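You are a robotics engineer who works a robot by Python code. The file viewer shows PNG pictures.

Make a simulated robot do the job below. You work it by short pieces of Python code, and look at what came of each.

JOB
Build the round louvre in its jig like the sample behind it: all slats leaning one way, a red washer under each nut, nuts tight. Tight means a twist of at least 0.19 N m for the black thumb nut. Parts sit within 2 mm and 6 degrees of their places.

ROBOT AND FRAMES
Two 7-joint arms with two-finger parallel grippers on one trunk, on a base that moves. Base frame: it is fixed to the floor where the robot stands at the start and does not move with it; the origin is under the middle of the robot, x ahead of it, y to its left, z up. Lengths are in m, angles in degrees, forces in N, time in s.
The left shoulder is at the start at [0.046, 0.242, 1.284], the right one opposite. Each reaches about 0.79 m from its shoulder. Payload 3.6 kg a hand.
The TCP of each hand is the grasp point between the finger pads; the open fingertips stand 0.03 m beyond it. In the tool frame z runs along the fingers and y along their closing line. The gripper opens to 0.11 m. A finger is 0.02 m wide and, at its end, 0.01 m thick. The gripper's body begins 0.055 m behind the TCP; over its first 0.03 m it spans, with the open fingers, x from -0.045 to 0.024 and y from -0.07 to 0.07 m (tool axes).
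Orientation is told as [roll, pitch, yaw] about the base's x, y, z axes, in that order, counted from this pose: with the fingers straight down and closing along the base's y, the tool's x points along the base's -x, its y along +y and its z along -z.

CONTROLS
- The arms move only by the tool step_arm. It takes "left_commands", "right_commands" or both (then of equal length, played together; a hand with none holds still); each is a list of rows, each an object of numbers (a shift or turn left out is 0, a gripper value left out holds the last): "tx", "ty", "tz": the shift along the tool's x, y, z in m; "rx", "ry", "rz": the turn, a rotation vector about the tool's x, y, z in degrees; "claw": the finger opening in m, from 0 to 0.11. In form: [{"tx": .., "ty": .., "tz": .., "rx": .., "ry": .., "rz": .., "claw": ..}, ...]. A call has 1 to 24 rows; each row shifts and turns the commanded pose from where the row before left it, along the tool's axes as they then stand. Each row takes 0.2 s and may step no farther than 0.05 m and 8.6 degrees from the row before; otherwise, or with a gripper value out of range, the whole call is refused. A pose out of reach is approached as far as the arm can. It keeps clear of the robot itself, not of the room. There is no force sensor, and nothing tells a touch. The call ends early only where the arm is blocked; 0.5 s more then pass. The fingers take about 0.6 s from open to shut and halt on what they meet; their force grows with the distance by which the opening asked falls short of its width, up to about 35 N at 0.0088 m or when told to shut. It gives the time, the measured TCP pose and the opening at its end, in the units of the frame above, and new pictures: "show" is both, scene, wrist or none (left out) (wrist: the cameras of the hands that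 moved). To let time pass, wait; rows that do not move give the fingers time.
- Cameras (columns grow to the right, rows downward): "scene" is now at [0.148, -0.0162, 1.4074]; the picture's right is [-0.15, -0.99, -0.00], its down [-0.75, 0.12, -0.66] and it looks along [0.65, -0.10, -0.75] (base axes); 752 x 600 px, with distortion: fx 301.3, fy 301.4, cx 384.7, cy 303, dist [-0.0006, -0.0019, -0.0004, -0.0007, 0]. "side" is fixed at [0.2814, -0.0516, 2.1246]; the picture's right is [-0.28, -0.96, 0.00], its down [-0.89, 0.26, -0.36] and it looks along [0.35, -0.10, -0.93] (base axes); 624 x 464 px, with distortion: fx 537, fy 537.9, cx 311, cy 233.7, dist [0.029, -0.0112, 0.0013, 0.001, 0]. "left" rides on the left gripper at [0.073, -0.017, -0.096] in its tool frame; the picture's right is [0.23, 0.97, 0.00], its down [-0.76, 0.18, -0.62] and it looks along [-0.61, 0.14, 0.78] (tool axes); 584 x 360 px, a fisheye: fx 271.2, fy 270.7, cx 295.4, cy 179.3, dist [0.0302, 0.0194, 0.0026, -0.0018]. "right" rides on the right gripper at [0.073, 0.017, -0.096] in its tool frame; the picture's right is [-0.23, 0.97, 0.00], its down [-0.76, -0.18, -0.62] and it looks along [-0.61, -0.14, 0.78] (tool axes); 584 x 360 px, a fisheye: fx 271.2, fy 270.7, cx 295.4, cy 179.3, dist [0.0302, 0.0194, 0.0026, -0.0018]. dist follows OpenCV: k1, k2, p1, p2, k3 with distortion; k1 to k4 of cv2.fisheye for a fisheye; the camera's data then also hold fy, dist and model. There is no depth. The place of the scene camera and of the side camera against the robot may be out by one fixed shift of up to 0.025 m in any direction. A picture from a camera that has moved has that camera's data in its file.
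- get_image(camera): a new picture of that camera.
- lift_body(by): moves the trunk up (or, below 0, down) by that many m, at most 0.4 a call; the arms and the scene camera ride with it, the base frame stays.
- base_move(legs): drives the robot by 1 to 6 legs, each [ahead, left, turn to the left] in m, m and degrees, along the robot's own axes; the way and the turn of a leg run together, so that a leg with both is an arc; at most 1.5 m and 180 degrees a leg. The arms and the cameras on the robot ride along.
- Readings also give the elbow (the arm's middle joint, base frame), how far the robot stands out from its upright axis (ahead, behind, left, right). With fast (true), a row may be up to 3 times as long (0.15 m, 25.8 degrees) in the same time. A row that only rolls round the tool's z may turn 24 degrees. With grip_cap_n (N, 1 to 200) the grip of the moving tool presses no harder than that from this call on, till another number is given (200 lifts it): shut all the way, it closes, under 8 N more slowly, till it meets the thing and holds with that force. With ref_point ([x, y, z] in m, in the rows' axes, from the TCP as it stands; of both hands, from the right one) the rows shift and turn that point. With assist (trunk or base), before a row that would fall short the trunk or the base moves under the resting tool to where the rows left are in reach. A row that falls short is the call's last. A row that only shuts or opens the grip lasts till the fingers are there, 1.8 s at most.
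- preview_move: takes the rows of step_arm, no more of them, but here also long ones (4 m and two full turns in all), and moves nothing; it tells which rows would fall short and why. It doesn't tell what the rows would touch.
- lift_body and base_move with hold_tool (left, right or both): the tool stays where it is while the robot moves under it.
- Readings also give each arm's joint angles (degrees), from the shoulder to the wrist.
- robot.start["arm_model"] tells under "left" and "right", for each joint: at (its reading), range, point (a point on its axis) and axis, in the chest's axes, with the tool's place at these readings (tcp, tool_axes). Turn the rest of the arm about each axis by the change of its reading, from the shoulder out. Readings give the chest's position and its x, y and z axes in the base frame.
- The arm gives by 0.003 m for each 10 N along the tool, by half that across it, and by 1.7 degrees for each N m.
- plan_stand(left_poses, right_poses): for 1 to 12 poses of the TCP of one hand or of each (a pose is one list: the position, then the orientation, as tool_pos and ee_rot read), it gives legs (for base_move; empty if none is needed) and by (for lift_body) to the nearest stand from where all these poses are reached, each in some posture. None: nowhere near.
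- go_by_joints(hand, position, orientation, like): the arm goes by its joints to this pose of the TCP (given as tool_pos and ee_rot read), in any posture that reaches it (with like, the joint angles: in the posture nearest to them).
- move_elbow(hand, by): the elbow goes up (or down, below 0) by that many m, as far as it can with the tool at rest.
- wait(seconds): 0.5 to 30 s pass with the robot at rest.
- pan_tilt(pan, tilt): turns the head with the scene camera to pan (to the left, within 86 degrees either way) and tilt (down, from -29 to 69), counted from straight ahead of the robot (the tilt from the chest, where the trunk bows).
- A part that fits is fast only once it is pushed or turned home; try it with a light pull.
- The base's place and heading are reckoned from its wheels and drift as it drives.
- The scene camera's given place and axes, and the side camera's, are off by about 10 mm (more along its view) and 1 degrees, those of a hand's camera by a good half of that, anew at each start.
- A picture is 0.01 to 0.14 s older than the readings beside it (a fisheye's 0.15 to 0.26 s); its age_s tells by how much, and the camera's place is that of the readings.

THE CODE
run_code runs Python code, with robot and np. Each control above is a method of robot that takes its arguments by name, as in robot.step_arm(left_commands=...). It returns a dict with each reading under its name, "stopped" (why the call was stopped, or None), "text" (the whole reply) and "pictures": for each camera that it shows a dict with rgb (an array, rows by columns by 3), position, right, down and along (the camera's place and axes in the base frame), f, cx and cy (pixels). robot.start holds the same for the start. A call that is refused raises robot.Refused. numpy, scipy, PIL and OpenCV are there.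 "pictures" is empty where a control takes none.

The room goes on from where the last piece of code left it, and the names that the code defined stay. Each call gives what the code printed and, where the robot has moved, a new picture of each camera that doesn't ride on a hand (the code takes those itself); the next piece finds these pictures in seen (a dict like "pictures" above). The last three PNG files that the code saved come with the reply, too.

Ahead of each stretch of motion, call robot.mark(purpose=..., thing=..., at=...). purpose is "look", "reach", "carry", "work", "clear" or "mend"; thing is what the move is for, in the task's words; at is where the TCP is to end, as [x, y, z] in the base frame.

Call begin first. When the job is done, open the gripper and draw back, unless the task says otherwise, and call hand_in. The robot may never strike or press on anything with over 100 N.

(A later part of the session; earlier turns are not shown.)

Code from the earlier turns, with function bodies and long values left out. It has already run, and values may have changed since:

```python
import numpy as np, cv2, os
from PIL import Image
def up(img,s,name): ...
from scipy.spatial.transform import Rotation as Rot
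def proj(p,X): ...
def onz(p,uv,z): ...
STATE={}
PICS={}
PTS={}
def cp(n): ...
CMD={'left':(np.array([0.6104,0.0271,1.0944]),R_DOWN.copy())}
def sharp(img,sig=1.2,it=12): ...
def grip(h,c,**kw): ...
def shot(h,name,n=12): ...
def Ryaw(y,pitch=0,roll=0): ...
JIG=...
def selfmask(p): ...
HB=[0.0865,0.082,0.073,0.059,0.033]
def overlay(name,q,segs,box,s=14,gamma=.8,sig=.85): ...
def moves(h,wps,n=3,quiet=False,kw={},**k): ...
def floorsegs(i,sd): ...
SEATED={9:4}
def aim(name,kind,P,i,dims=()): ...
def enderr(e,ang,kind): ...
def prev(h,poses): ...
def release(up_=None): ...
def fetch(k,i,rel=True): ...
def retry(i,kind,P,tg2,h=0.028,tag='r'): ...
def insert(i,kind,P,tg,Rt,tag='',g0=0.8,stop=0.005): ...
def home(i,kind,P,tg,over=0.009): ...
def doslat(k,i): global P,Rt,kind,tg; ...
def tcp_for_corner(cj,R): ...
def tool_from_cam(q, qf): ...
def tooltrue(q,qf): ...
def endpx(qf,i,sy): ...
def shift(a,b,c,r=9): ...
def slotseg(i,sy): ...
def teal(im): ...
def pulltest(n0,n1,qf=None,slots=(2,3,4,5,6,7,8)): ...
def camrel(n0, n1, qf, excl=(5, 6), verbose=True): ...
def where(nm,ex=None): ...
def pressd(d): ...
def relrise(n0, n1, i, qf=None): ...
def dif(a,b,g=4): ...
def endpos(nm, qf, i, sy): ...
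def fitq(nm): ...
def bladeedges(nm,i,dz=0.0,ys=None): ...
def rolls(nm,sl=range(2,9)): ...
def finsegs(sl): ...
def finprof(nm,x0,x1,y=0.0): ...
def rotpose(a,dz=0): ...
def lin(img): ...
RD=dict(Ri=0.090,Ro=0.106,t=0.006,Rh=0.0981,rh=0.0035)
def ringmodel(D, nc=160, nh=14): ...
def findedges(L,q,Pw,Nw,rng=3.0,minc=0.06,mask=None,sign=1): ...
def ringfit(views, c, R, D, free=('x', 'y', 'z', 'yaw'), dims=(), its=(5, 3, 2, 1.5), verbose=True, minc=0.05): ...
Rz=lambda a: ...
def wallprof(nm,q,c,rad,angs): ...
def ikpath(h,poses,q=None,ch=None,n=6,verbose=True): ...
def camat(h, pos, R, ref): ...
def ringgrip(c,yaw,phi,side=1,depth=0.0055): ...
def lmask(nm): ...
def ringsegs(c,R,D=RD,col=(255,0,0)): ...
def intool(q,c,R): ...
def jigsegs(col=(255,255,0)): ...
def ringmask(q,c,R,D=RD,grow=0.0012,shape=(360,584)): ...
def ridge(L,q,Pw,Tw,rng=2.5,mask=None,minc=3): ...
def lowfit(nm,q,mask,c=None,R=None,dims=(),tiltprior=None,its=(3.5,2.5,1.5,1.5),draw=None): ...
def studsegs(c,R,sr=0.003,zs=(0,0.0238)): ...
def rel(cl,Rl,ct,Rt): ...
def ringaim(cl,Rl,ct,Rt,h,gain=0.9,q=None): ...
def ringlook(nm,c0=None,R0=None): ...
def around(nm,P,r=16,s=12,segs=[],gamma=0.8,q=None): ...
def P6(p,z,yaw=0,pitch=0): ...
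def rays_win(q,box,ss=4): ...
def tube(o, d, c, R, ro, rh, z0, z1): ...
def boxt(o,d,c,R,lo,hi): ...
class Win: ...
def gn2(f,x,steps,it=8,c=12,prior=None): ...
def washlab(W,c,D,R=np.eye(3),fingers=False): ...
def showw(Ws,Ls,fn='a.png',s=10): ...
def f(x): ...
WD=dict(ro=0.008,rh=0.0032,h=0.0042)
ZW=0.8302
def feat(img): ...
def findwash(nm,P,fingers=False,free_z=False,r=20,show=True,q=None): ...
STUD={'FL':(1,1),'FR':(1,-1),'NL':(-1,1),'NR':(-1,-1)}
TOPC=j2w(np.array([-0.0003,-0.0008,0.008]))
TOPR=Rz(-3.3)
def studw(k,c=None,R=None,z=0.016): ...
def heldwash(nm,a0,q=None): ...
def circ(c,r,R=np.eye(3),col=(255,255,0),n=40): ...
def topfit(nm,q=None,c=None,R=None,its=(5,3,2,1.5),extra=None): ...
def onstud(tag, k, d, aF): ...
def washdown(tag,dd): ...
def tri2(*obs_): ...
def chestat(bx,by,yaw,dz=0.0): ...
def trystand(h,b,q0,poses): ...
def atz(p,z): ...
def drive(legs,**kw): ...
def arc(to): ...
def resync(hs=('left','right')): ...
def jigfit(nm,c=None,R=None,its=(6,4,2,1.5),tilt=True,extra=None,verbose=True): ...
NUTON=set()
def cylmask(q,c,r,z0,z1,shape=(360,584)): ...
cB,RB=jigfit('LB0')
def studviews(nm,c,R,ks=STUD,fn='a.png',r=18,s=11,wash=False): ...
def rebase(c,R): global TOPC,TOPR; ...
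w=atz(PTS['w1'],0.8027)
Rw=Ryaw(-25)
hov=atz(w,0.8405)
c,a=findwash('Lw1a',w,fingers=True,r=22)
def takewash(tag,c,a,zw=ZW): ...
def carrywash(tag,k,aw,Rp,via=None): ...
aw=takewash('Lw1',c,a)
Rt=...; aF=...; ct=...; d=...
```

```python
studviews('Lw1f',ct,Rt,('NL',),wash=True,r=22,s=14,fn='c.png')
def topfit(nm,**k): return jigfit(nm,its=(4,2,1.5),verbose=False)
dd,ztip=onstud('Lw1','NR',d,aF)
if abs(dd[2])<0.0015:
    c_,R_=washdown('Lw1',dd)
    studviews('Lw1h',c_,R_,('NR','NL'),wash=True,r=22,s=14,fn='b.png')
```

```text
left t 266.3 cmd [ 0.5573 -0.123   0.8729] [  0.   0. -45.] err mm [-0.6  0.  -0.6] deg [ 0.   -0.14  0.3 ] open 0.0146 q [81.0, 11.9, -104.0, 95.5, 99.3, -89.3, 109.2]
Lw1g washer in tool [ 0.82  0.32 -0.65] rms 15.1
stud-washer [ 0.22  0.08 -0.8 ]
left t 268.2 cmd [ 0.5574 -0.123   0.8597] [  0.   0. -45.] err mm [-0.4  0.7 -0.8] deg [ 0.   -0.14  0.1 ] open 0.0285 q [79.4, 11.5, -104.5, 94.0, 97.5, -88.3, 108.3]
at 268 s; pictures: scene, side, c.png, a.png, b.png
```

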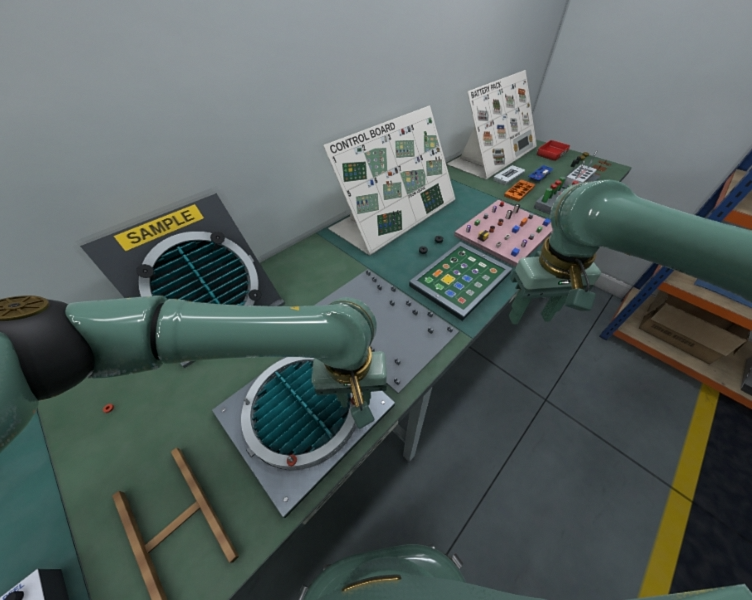

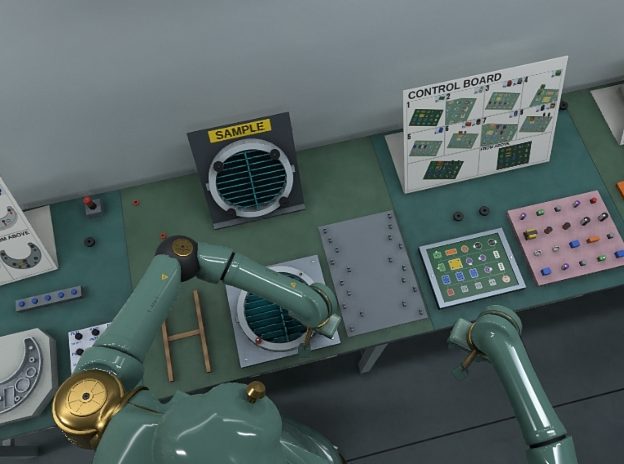

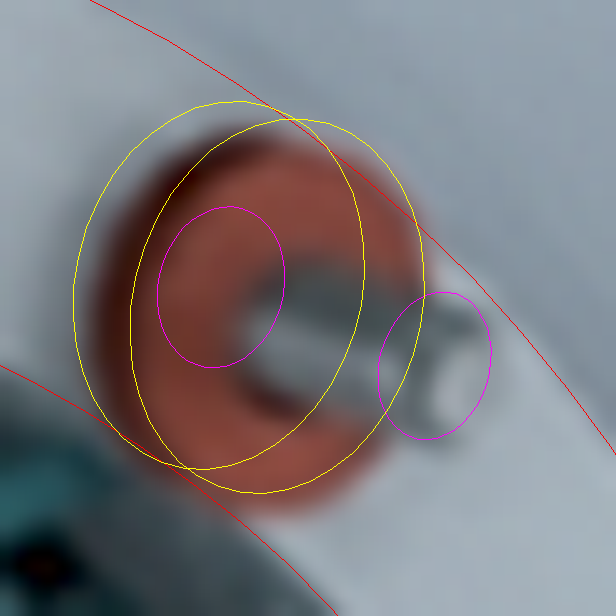

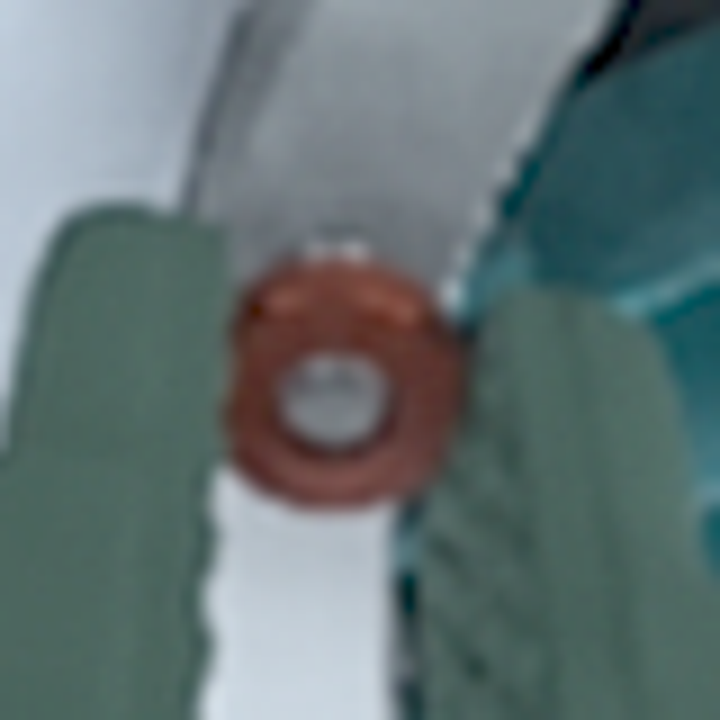

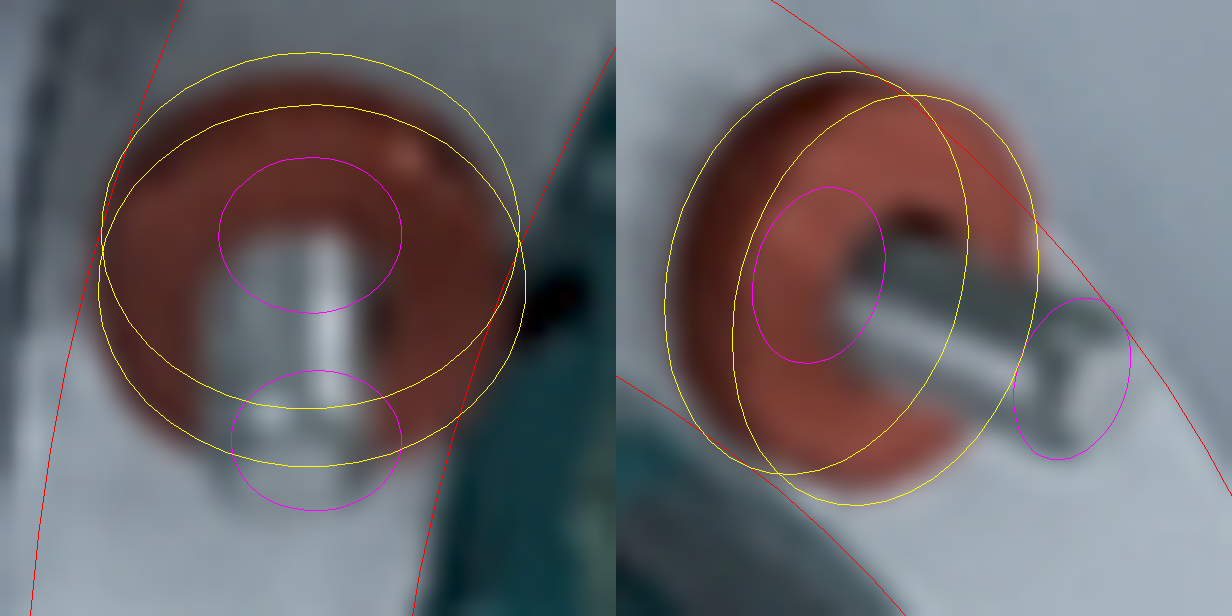

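```python
def reachwash(tag,name,Rw,via=[],off=np.zeros(3),lift=0.04):
    p,R=CMD['left']; w=atz(PTS[name],0.8027); hov=atz(w,0.8405)+off
    robot.mark(purpose='reach',thing='red washer',at=(hov-[0,0,0.0103]).tolist())
    u=hov-(via[-1][0] if via else p); u[2]=0; u/=np.linalg.norm(u)
    moves('left',[(p+[0,0,lift],R,0.030,0.02)]+via+[(hov-u*0.02+[0,0,0.03],Rw,0.030),(hov,Rw,0.030,0.015)],n=3,vmax=0.045,blend=0.02)
    shot('left',tag+'a'); up(sharp(PICS[tag+'a']['rgb'],1.2),2,'b.png')
    findwash(tag+'a',w,fingers=True,r=22,free_z=True,show=False)
    return findwash(tag+'a',w,fingers=True,r=22)
c,a=reachwash('Lw2','w2',Ryaw(-20),via=[(np.array([0.78,0.13,0.90]),Ryaw(-28),0.03)])
```

```text
left t 272.2 cmd [0.913  0.1921 0.8405] [  0.   0. -20.] err mm [-0.6 -0.1 -1.2] deg [-0.26 -0.12 -0.2 ] open 0.0297 q [74.6, 62.8, -97.7, 75.2, 106.9, -72.1, 53.8]
Lw2a washer [0.9139 0.193  0.8003] in tool [-1.25  1.39 38.74] rms 9.2
Lw2a washer [0.9125 0.1932 0.8027] in tool [ 0.08  1.04 36.31] rms 9.3
at 272 s; pictures: scene, side, b.png, a.png
```

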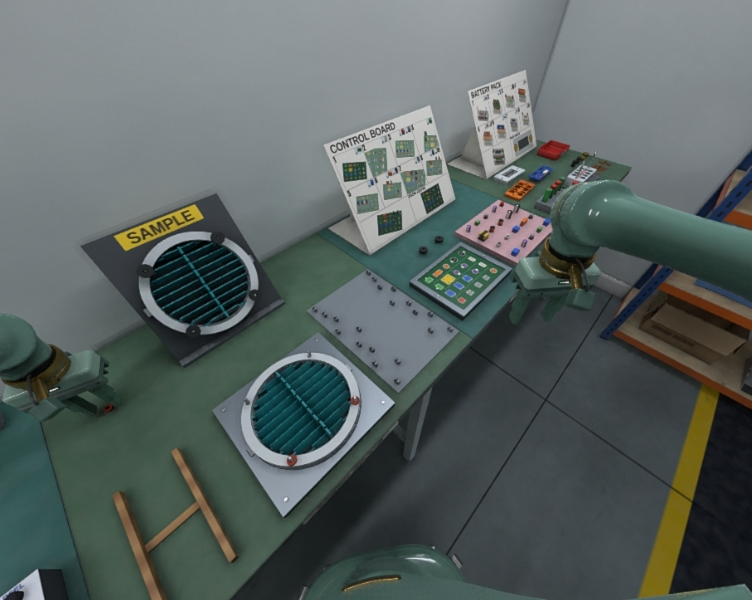

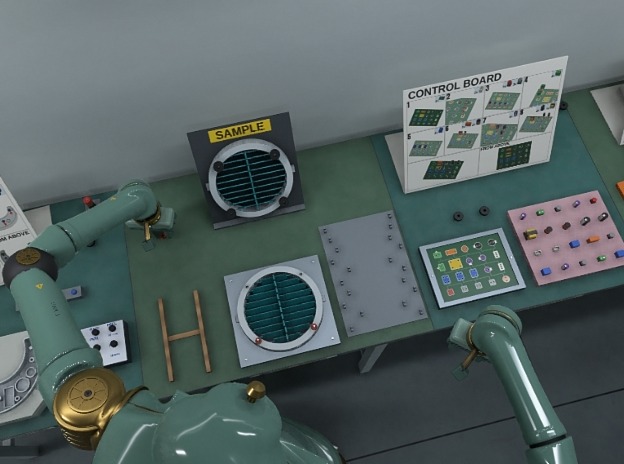

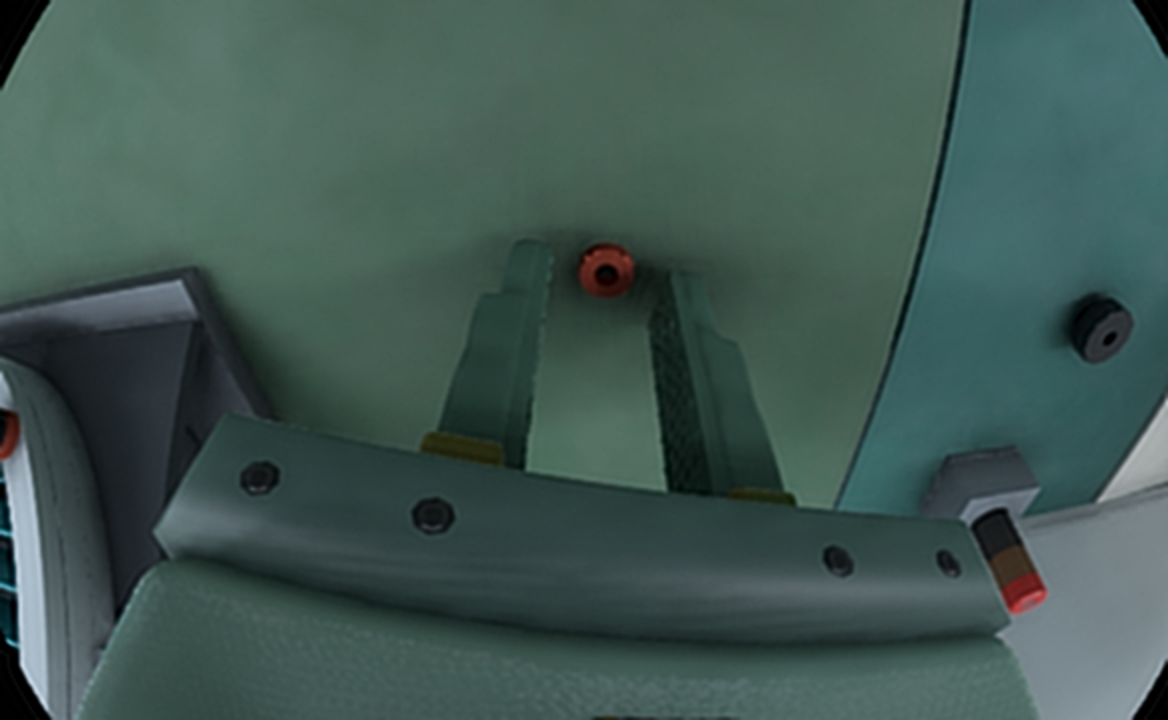

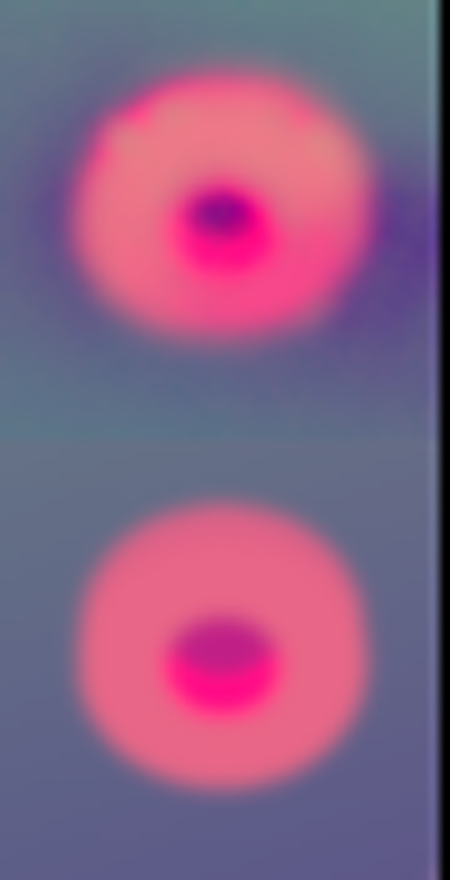

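```python
aw=takewash('Lw2',c,a,zw=0.8307)
if aw is not None and 0.0135<STATE['left_opening']<0.0175:
    d,aF,ct,Rt=carrywash('Lw2','FR',aw,Ryaw(-35),via=[(np.array([0.79,0.10,0.895]),Ryaw(-26),0.0)])
```

```text
left t 273.3 cmd [0.9132 0.1929 0.8307] [  0.   0. -20.] err mm [-0.  -0.1  0.2] deg [-0.16 -0.15 -0.2 ] open 0.0257 q [73.4, 61.9, -97.6, 73.6, 106.6, -70.9, 52.8]
Lw2d washer [0.9137 0.1924 0.8027] in tool [-0.72 -0.31 27.84] rms 13.8
left t 273.9 cmd [0.9132 0.1929 0.8307] [  0.   0. -20.] err mm [ 0.1 -0.6  0.5] deg [-0.13 -0.06 -0.2 ] open 0.0147 q [73.4, 61.9, -97.6, 73.6, 106.6, -71.0, 52.8]
Lw2e washer in tool [ 0.09  0.27 -0.39] rms 16.1
left t 277.8 cmd [ 0.6951 -0.1292  0.8801] [  0.   0. -35.] err mm [-0.1 -1.  -1.6] deg [ 0.22 -0.03  0.1 ] open 0.0147 q [82.5, 19.0, -100.3, 78.5, 105.3, -87.2, 92.8]
Lw2f washer in tool [ 0.07  0.11 -0.66] rms 14.5
n [135] holes [[0, 0, 0, 0]] med 0.139 c [ 0.63   -0.0558  0.8292] rpy [ 0.    0.   -2.96] {}
stud-washer [ 1.04  0.97 -5.29]
at 278 s; pictures: scene, side, a.png, b.png
```

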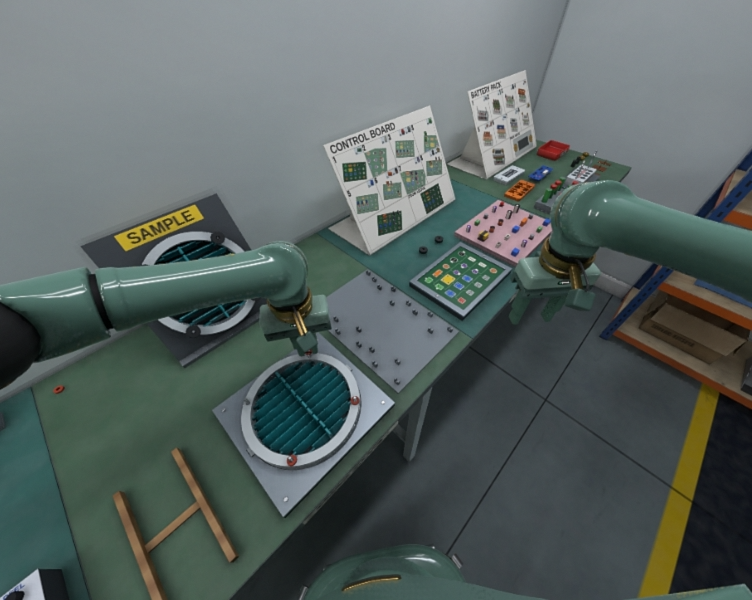

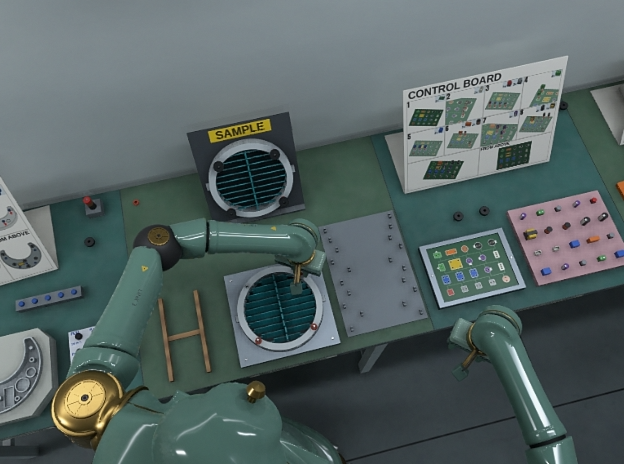

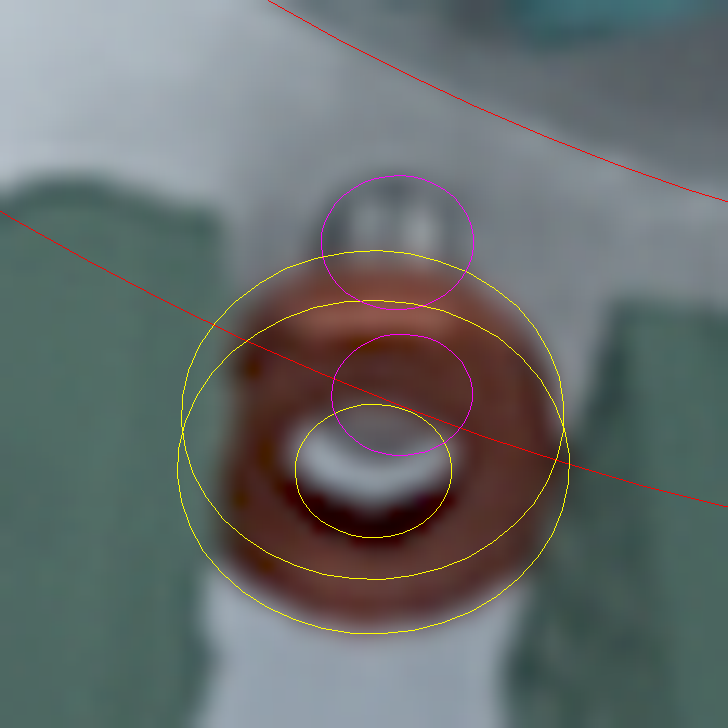

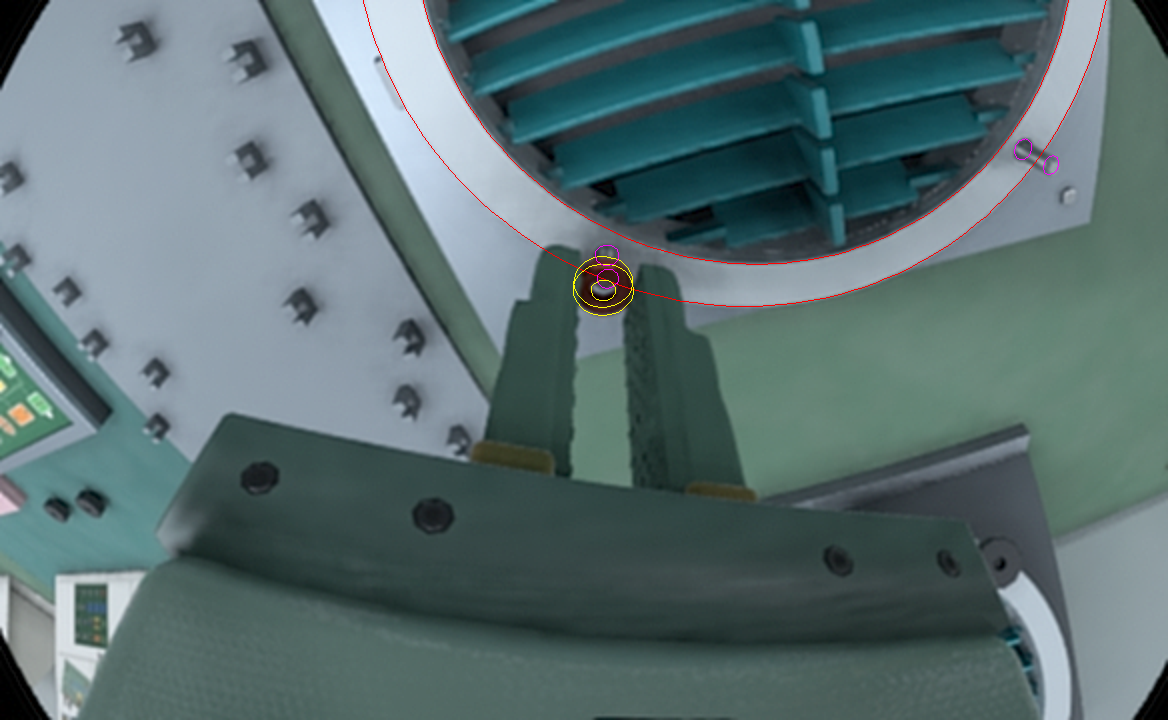

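```python
dd,ztip=onstud('Lw2','FR',d*np.array([0.9,0.9,1]),aF)
if abs(dd[2])<0.0018 and STATE['left_opening']>0.0135:
    c_,R_=washdown('Lw2',dd)
    studviews('Lw2h',c_,R_,('FR','FL'),wash=True,r=22,s=14,fn='b.png')
```

```text
left t 279.5 cmd [ 0.6958 -0.1285  0.875 ] [  0.   0. -35.] err mm [-1.2  0.2 -0.7] deg [ 0.22 -0.03  0.1 ] open 0.0147 q [82.0, 19.0, -100.4, 78.2, 104.7, -86.7, 92.4]
Lw2g washer in tool [ 0.09  0.16 -0.63] rms 16.5
stud-washer [ 0.37 -0.26 -0.92]
left t 281.2 cmd [ 0.6959 -0.1286  0.8617] [  0.   0. -35.] err mm [-0.1 -0.2  1.3] deg [0.14 0.02 0.1 ] open 0.0287 q [80.5, 18.5, -100.4, 76.5, 103.4, -85.4, 91.1]
at 281 s; pictures: scene, side, a.png, b.png
```

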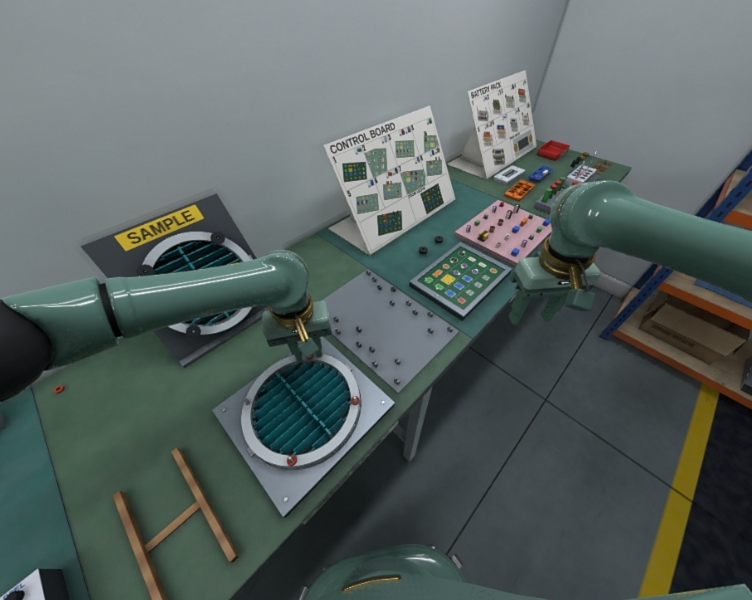

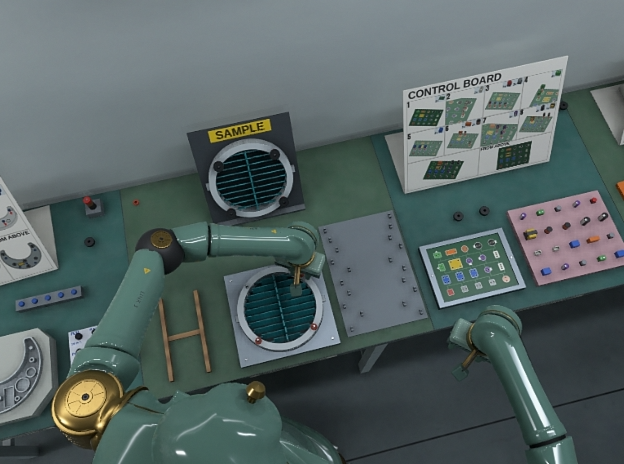

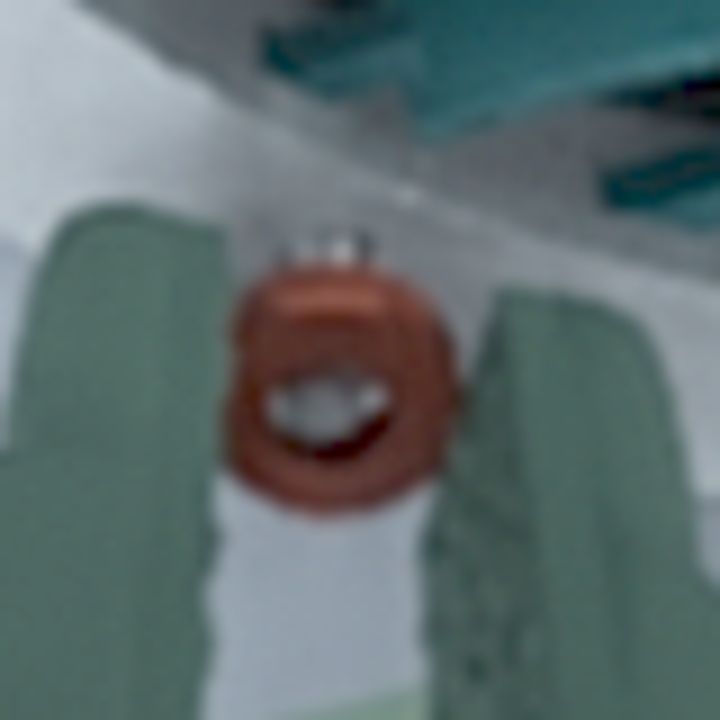

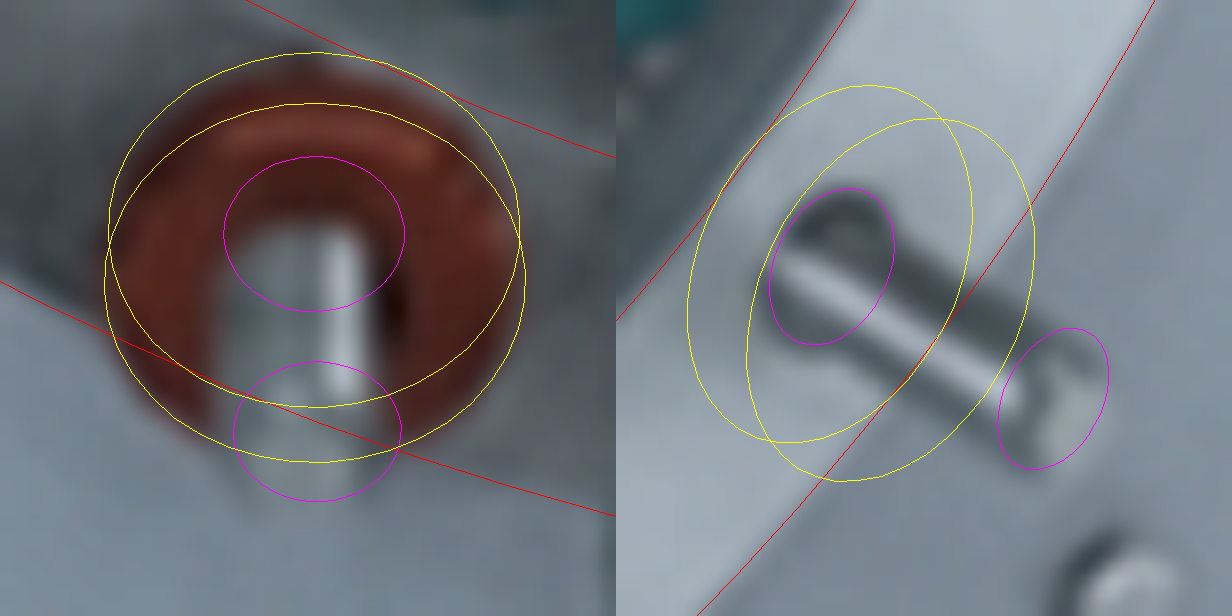

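```python
q=cp('Lw2a')
for px in ((1030,528),(1100,503),(1165,484)): print('back edge',np.round(onz(q,np.array([[px[0]/2,px[1]/2]]),0.7985),3))
q=cp('Lw2f')
for px in ((1060,538),(1165,492)): print('back edge',np.round(onz(q,np.array([[px[0]/2,px[1]/2]]),0.7985),3))
q=cp('CB')
for px in ((0,399),(32,387),(140,325),(320,232)): print('back edge',np.round(onz(q,np.array([px],float),0.7985),3))
print(PTS['w3'], PTS['nL'])
q=cp('Lw2a'); print('nut',onz(q,np.array([[1108/2,338/2]]),0.811),tri2((q,(1108/2,338/2)),(cp('Lw1a'),(1019/2,491/2))))
print('knob top',tri2((q,(1028/2,602/2)),(cp('S0'),(174/2,399/2))))
R3w=Ryaw(-8,-15); A3=np.array([0.0047,0,0.0285])
g3=atz(PTS['w3'],0.8027)-R3w@A3; print(g3)
for nm,pt in (('body',[-0.045,0.07,-0.055]),('body',[-0.045,-0.07,-0.055]),('body2',[-0.055,0.07,-0.085]),('wrist',[-0.06,0,-0.19])): print(nm,np.round(g3+R3w@np.array(pt),3))
p,R=CMD['left']
ikpath('left',[(p+[0,0,0.04],R),(np.array([0.82,0.13,0.90]),Ryaw(-22,-6)),(g3+[-0.02,-0.005,0.04],R3w),(g3,R3w)])
```

```text
back edge [[1.105 0.428 0.798]]
back edge [[1.096 0.481 0.798]]
back edge [[1.095 0.546 0.798]]
back edge [[1.08  0.136 0.798]]
back edge [[1.082 0.257 0.798]]
back edge [[1.096 0.324 0.798]]
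back edge [[1.08  0.275 0.798]]
back edge [[1.08  0.069 0.798]]
back edge [[ 1.041 -0.447  0.798]]
[1.0303 0.2439 0.801 ] [0.9496 0.3779 0.8085]
nut [[0.9482 0.3797 0.811 ]] [0.9486 0.3804 0.8107]
knob top [1.0358 0.3457 0.8677]
[1.0275 0.2443 0.8314]
body [1.066 0.31  0.896]
body [1.047 0.171 0.896]
body2 [1.068 0.309 0.928]
wrist [1.036 0.243 1.031]
left [ 0.696 -0.129  0.902] [  85.   20. -100.   81.  108.  -89.   94.] margin 42 err 0.06
left [0.82 0.13 0.9 ] [  83.   67. -101.  107.   94.  -78.   85.] margin 37 err 0.04
left [1.007 0.239 0.871] [ 77.  65. -97.  64. 100. -60.  53.] margin 42 err 0.06
left [1.027 0.244 0.831] [ 71.  57. -95.  48. 105. -55.  41.] margin 46 err 0.01
at 281 s; pictures: none, as the robot has not moved
```

```python
R3w=Ryaw(-4,-15)
off=-R3w@A3-np.array([0,0,0.0275])+[-0.002,0,0]
c,a=reachwash('Lw3','w3',R3w,via=[(np.array([0.80,0.12,0.90]),Ryaw(-22,-6),0.03),(np.array([0.94,0.235,0.89]),Ryaw(-8,-13),0.03)],off=off)
print(CMD['left'][0], (c-(cp('Lw3a')['T'][0]+R3w@A3))*1000)
```

```text
left t 285.5 cmd [1.0255 0.2441 0.8417] [  0. -15.  -4.] err mm [-0.8  0.4 -2.3] deg [-0.2  -0.09 -0.05] open 0.0298 q [72.9, 58.6, -96.3, 51.6, 103.3, -57.1, 48.3]
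Lw3a washer [1.0332 0.2461 0.8009] in tool [ 2.32  1.43 39.53] rms 10.4
Lw3a washer [1.0315 0.2459 0.8027] in tool [ 3.4   1.14 37.4 ] rms 10.5
[1.0255 0.2441 0.8417] [ 3.6889  0.7729 -8.2499]
at 286 s; pictures: scene, side, b.png, a.png
```

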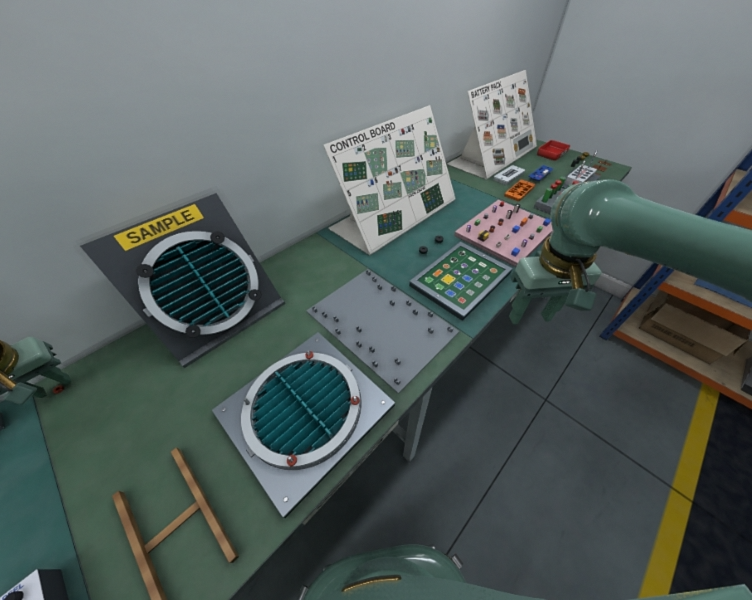

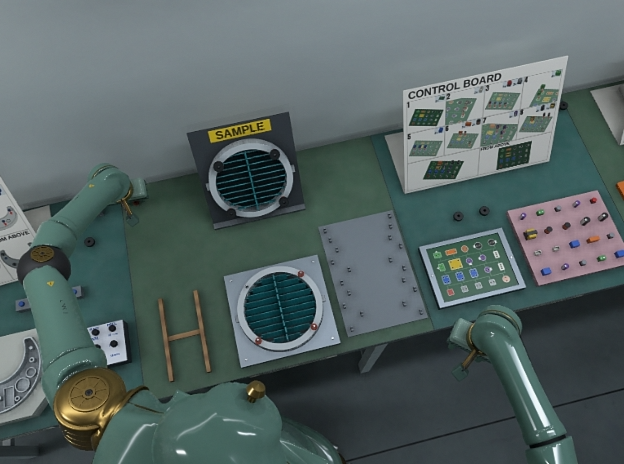

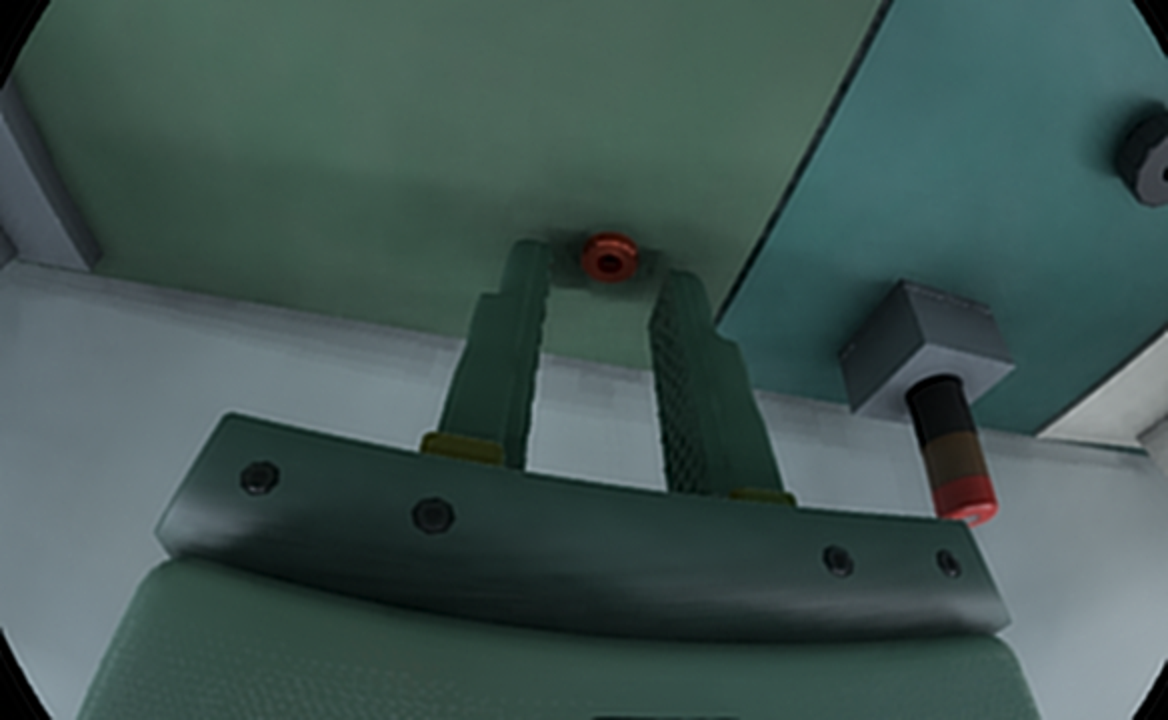

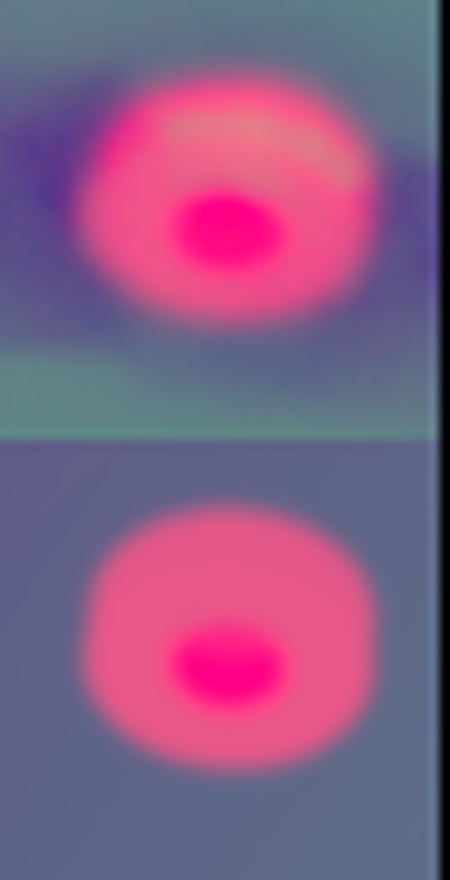

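```python
p,R=CMD['left']
g=p+np.array([0.0041,0.0008,-0.0098])
robot.mark(purpose='reach',thing='red washer',at=g.tolist())
moves('left',[(g,R,0.026,0.005)],n=3)
shot('left','Lw3d'); findwash('Lw3d',c,fingers=True,r=22,show=False,free_z=True); c2,a2=findwash('Lw3d',c,fingers=True,r=22,show=False)
if a2 is not None and 0.001<a2[0]<0.0075 and abs(a2[1])<0.004:
    grip('left',0.0); shot('left','Lw3e'); RWT=R.T.copy()
    aw,W,L=heldwash('Lw3e',np.array([a2[0],0,a2[2]])); showw([W],[L],'b.png',8)
    q=cp('Lw3e'); cw=q['T'][0]+q['T'][1]@aw
    Image.fromarray(around('Lw3e',cw,r=28,s=13,segs=[circ(cw,0.008),circ(cw,0.0032),circ(cw-[0,0,0.0042],0.008)],gamma=0.6)).save('a.png')
```

```text
left t 286.8 cmd [1.0296 0.2449 0.8319] [  0. -15.  -4.] err mm [-0.1  0.1 -0.6] deg [0.  0.  0.1] open 0.0259 q [71.5, 56.5, -95.5, 47.3, 104.7, -56.4, 45.4]
Lw3d washer [1.0332 0.246  0.8013] in tool [ 3.67  0.1  29.98] rms 12.2
Lw3d washer [1.0319 0.2459 0.8027] in tool [ 4.54 -0.11 28.33] rms 12.2
left t 287.4 cmd [1.0296 0.2449 0.8319] [  0. -15.  -4.] err mm [ 0.6 -1.1 -0.2] deg [0.01 0.1  0.1 ] open 0.014 q [71.5, 56.4, -95.4, 47.2, 104.8, -56.5, 45.3]
Lw3e washer in tool [ 4.84  0.56 -0.34] rms 12.9
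at 287 s; pictures: scene, side, b.png, a.png
```

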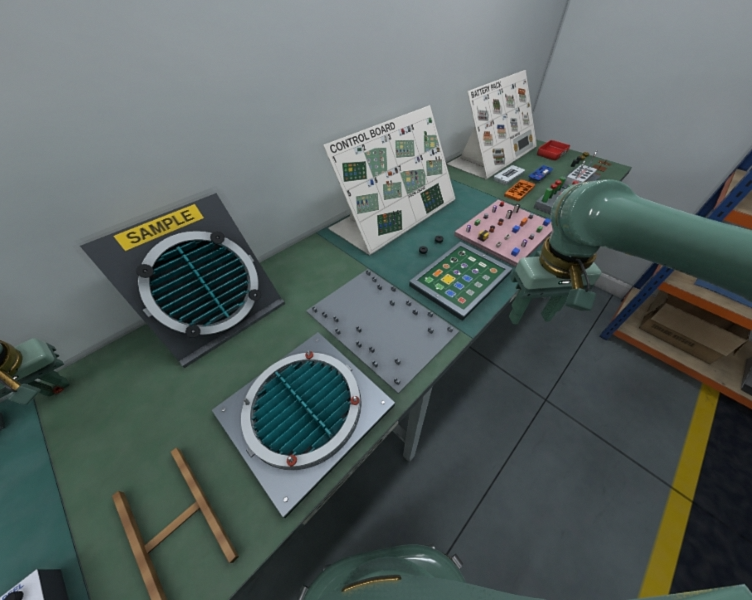

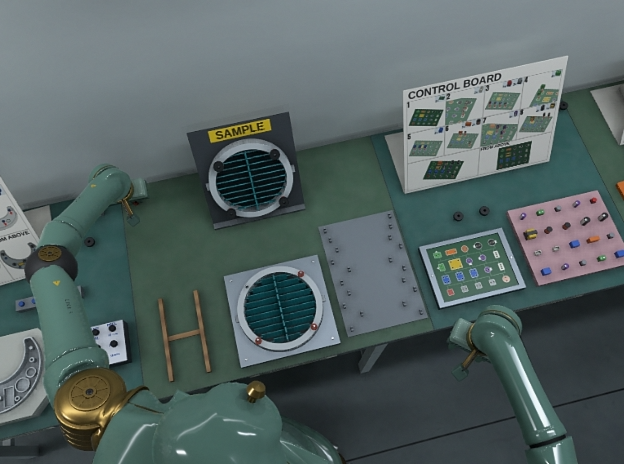

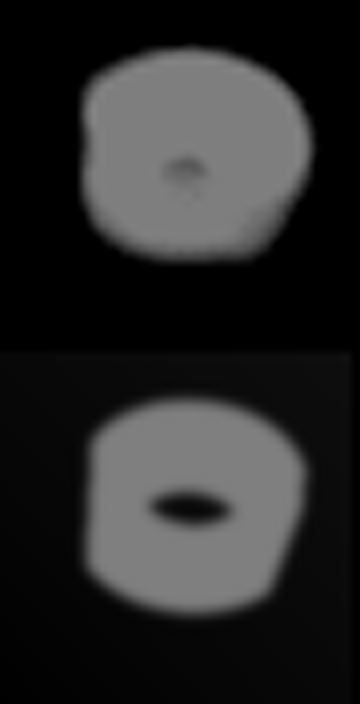

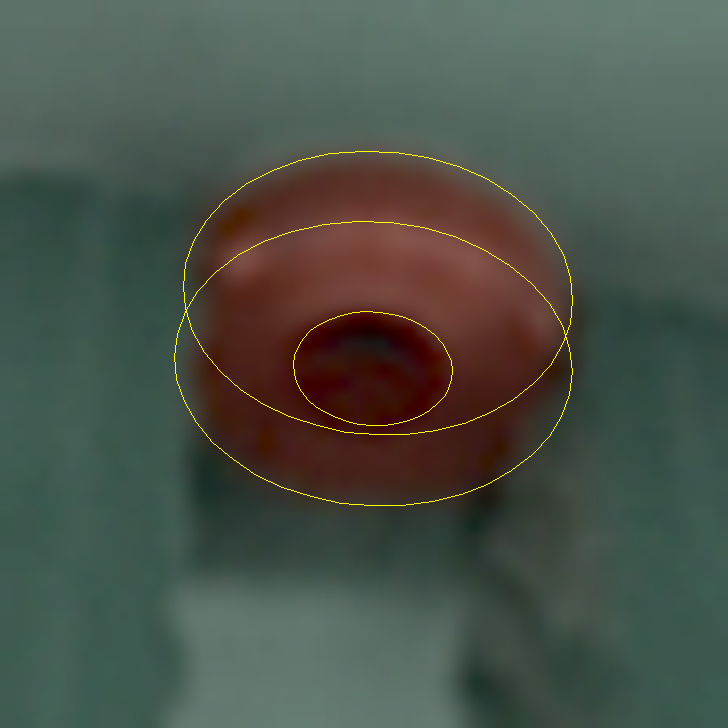

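```python
aw,_,_=heldwash('Lw3e',np.array([0.0043,0,0.0289]))
p,R=CMD['left']; Rp=Ryaw(-30,-15); k='FL'; tag='Lw3'
tg=studw(k)+[0.0005,0,0.0035+WD['h']]-Rp@aw
robot.mark(purpose='carry',thing='red washer',at=(tg-[0,0,0.019]).tolist())
moves('left',[(p+[-0.012,0,0.03],R,0.0,0.02),(np.array([0.92,0.225,0.89]),Ryaw(-10,-15),0.0),(tg+[0.01,0.012,0.012],Rp,0.0),(tg,Rp,0.0,0.01)],n=4,vmax=0.045,blend=0.02)
nm=tag+'f'; shot('left',nm); q=cp(nm); tp,tR=q['T']
aF,W,L=heldwash(nm,aw); ct,Rt=jigfit(nm,its=(4,2,1.5)); cw=tp+tR@aF
d=studw(k,ct,Rt)-cw; print('stud-washer',np.round(d*1000,2))
segs=ringsegs(ct,Rt)[:2]+[circ(cw,0.008),circ(cw,0.0032),circ(cw-[0,0,0.0042],0.008)]
for kk in STUD: segs+=[circ(studw(kk,ct,Rt,0),0.0035,col=(255,0,255)),circ(studw(kk,ct,Rt,0.014),0.003,col=(255,0,255))]
Image.fromarray(around(nm,cw-[0,0,0.008],r=30,s=13,segs=segs,gamma=0.6)).save('a.png')
Image.fromarray(overlay(nm,q,segs,(0,0,584,360),s=2)).save('b.png')
```

```text
Lw3e washer in tool [ 4.54  0.64 -0.3 ] rms 12.9
left t 291.3 cmd [0.6997 0.0105 0.8819] [  0. -15. -30.] err mm [-2.1  0.8 -0.8] deg [0.05 0.09 0.1 ] open 0.014 q [80.8, 46.5, -105.0, 118.7, 76.7, -86.4, 117.1]
Lw3f washer in tool [ 4.88  0.57 -0.82] rms 12.6
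n [140] holes [[0, 0, 0, 0]] med 0.056 c [ 0.6294 -0.0552  0.829 ] rpy [ 0.    0.   -2.93] {}
stud-washer [ 1.12  0.08 -6.82]
at 291 s; pictures: scene, side, a.png, b.png
```

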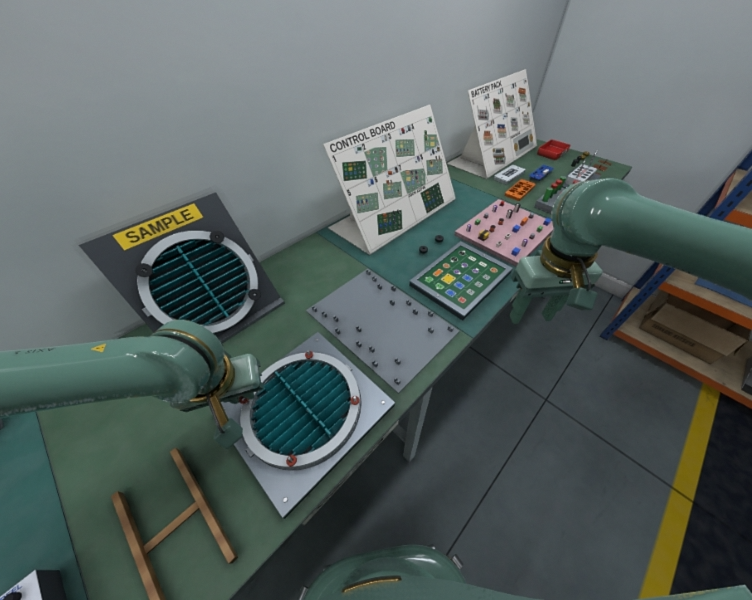

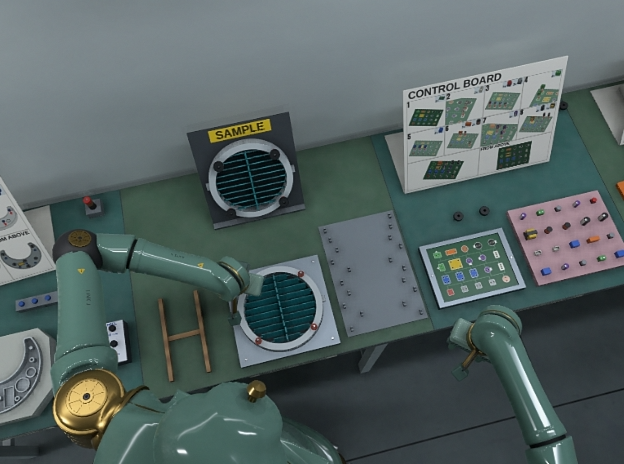

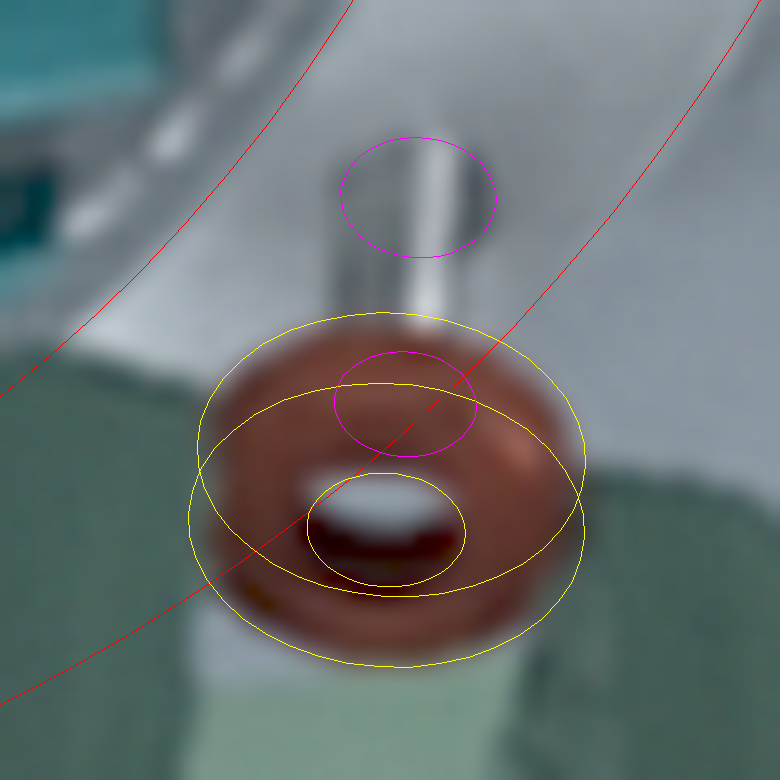

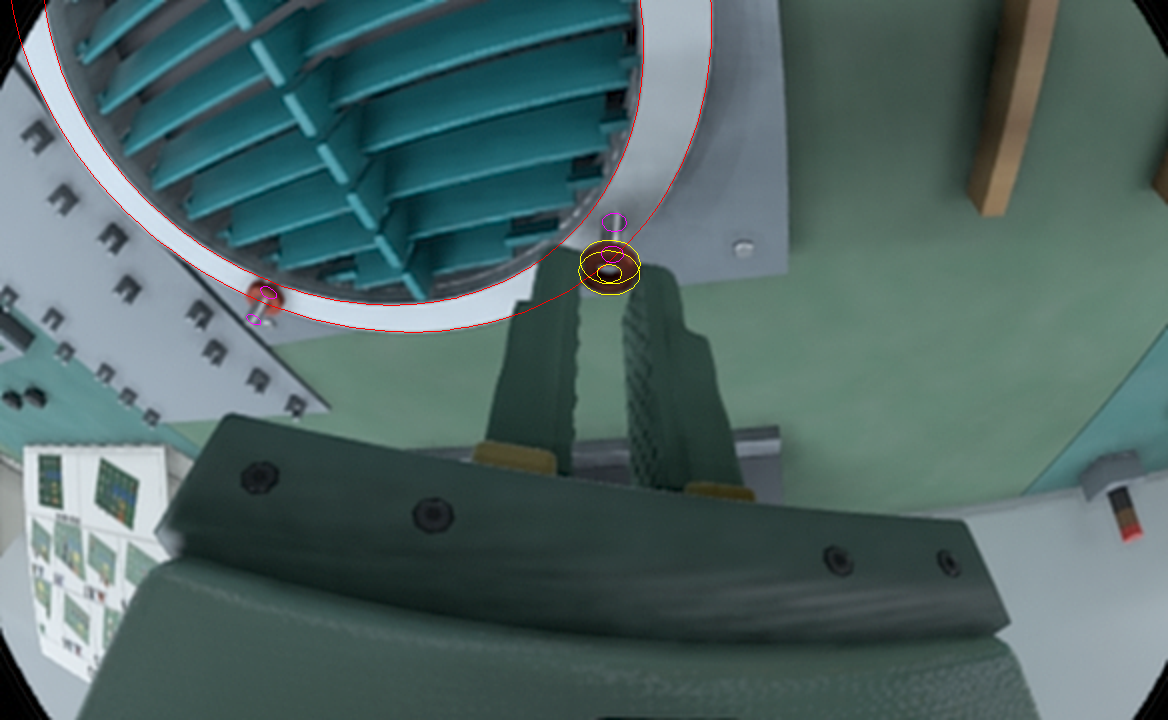

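```python
dd,ztip=onstud('Lw3','FL',d*np.array([0.9,0.9,1]),aF)
```

```text
left t 293.0 cmd [0.7005 0.0106 0.8752] [  0. -15. -30.] err mm [-0.9  0.7 -0.3] deg [0.05 0.09 0.1 ] open 0.014 q [79.9, 46.3, -105.1, 117.7, 75.6, -85.4, 116.5]
Lw3g washer in tool [ 4.84  0.55 -0.74] rms 18.1
stud-washer [ 0.02 -0.11  0.65]
at 293 s; pictures: scene, side, a.png
```

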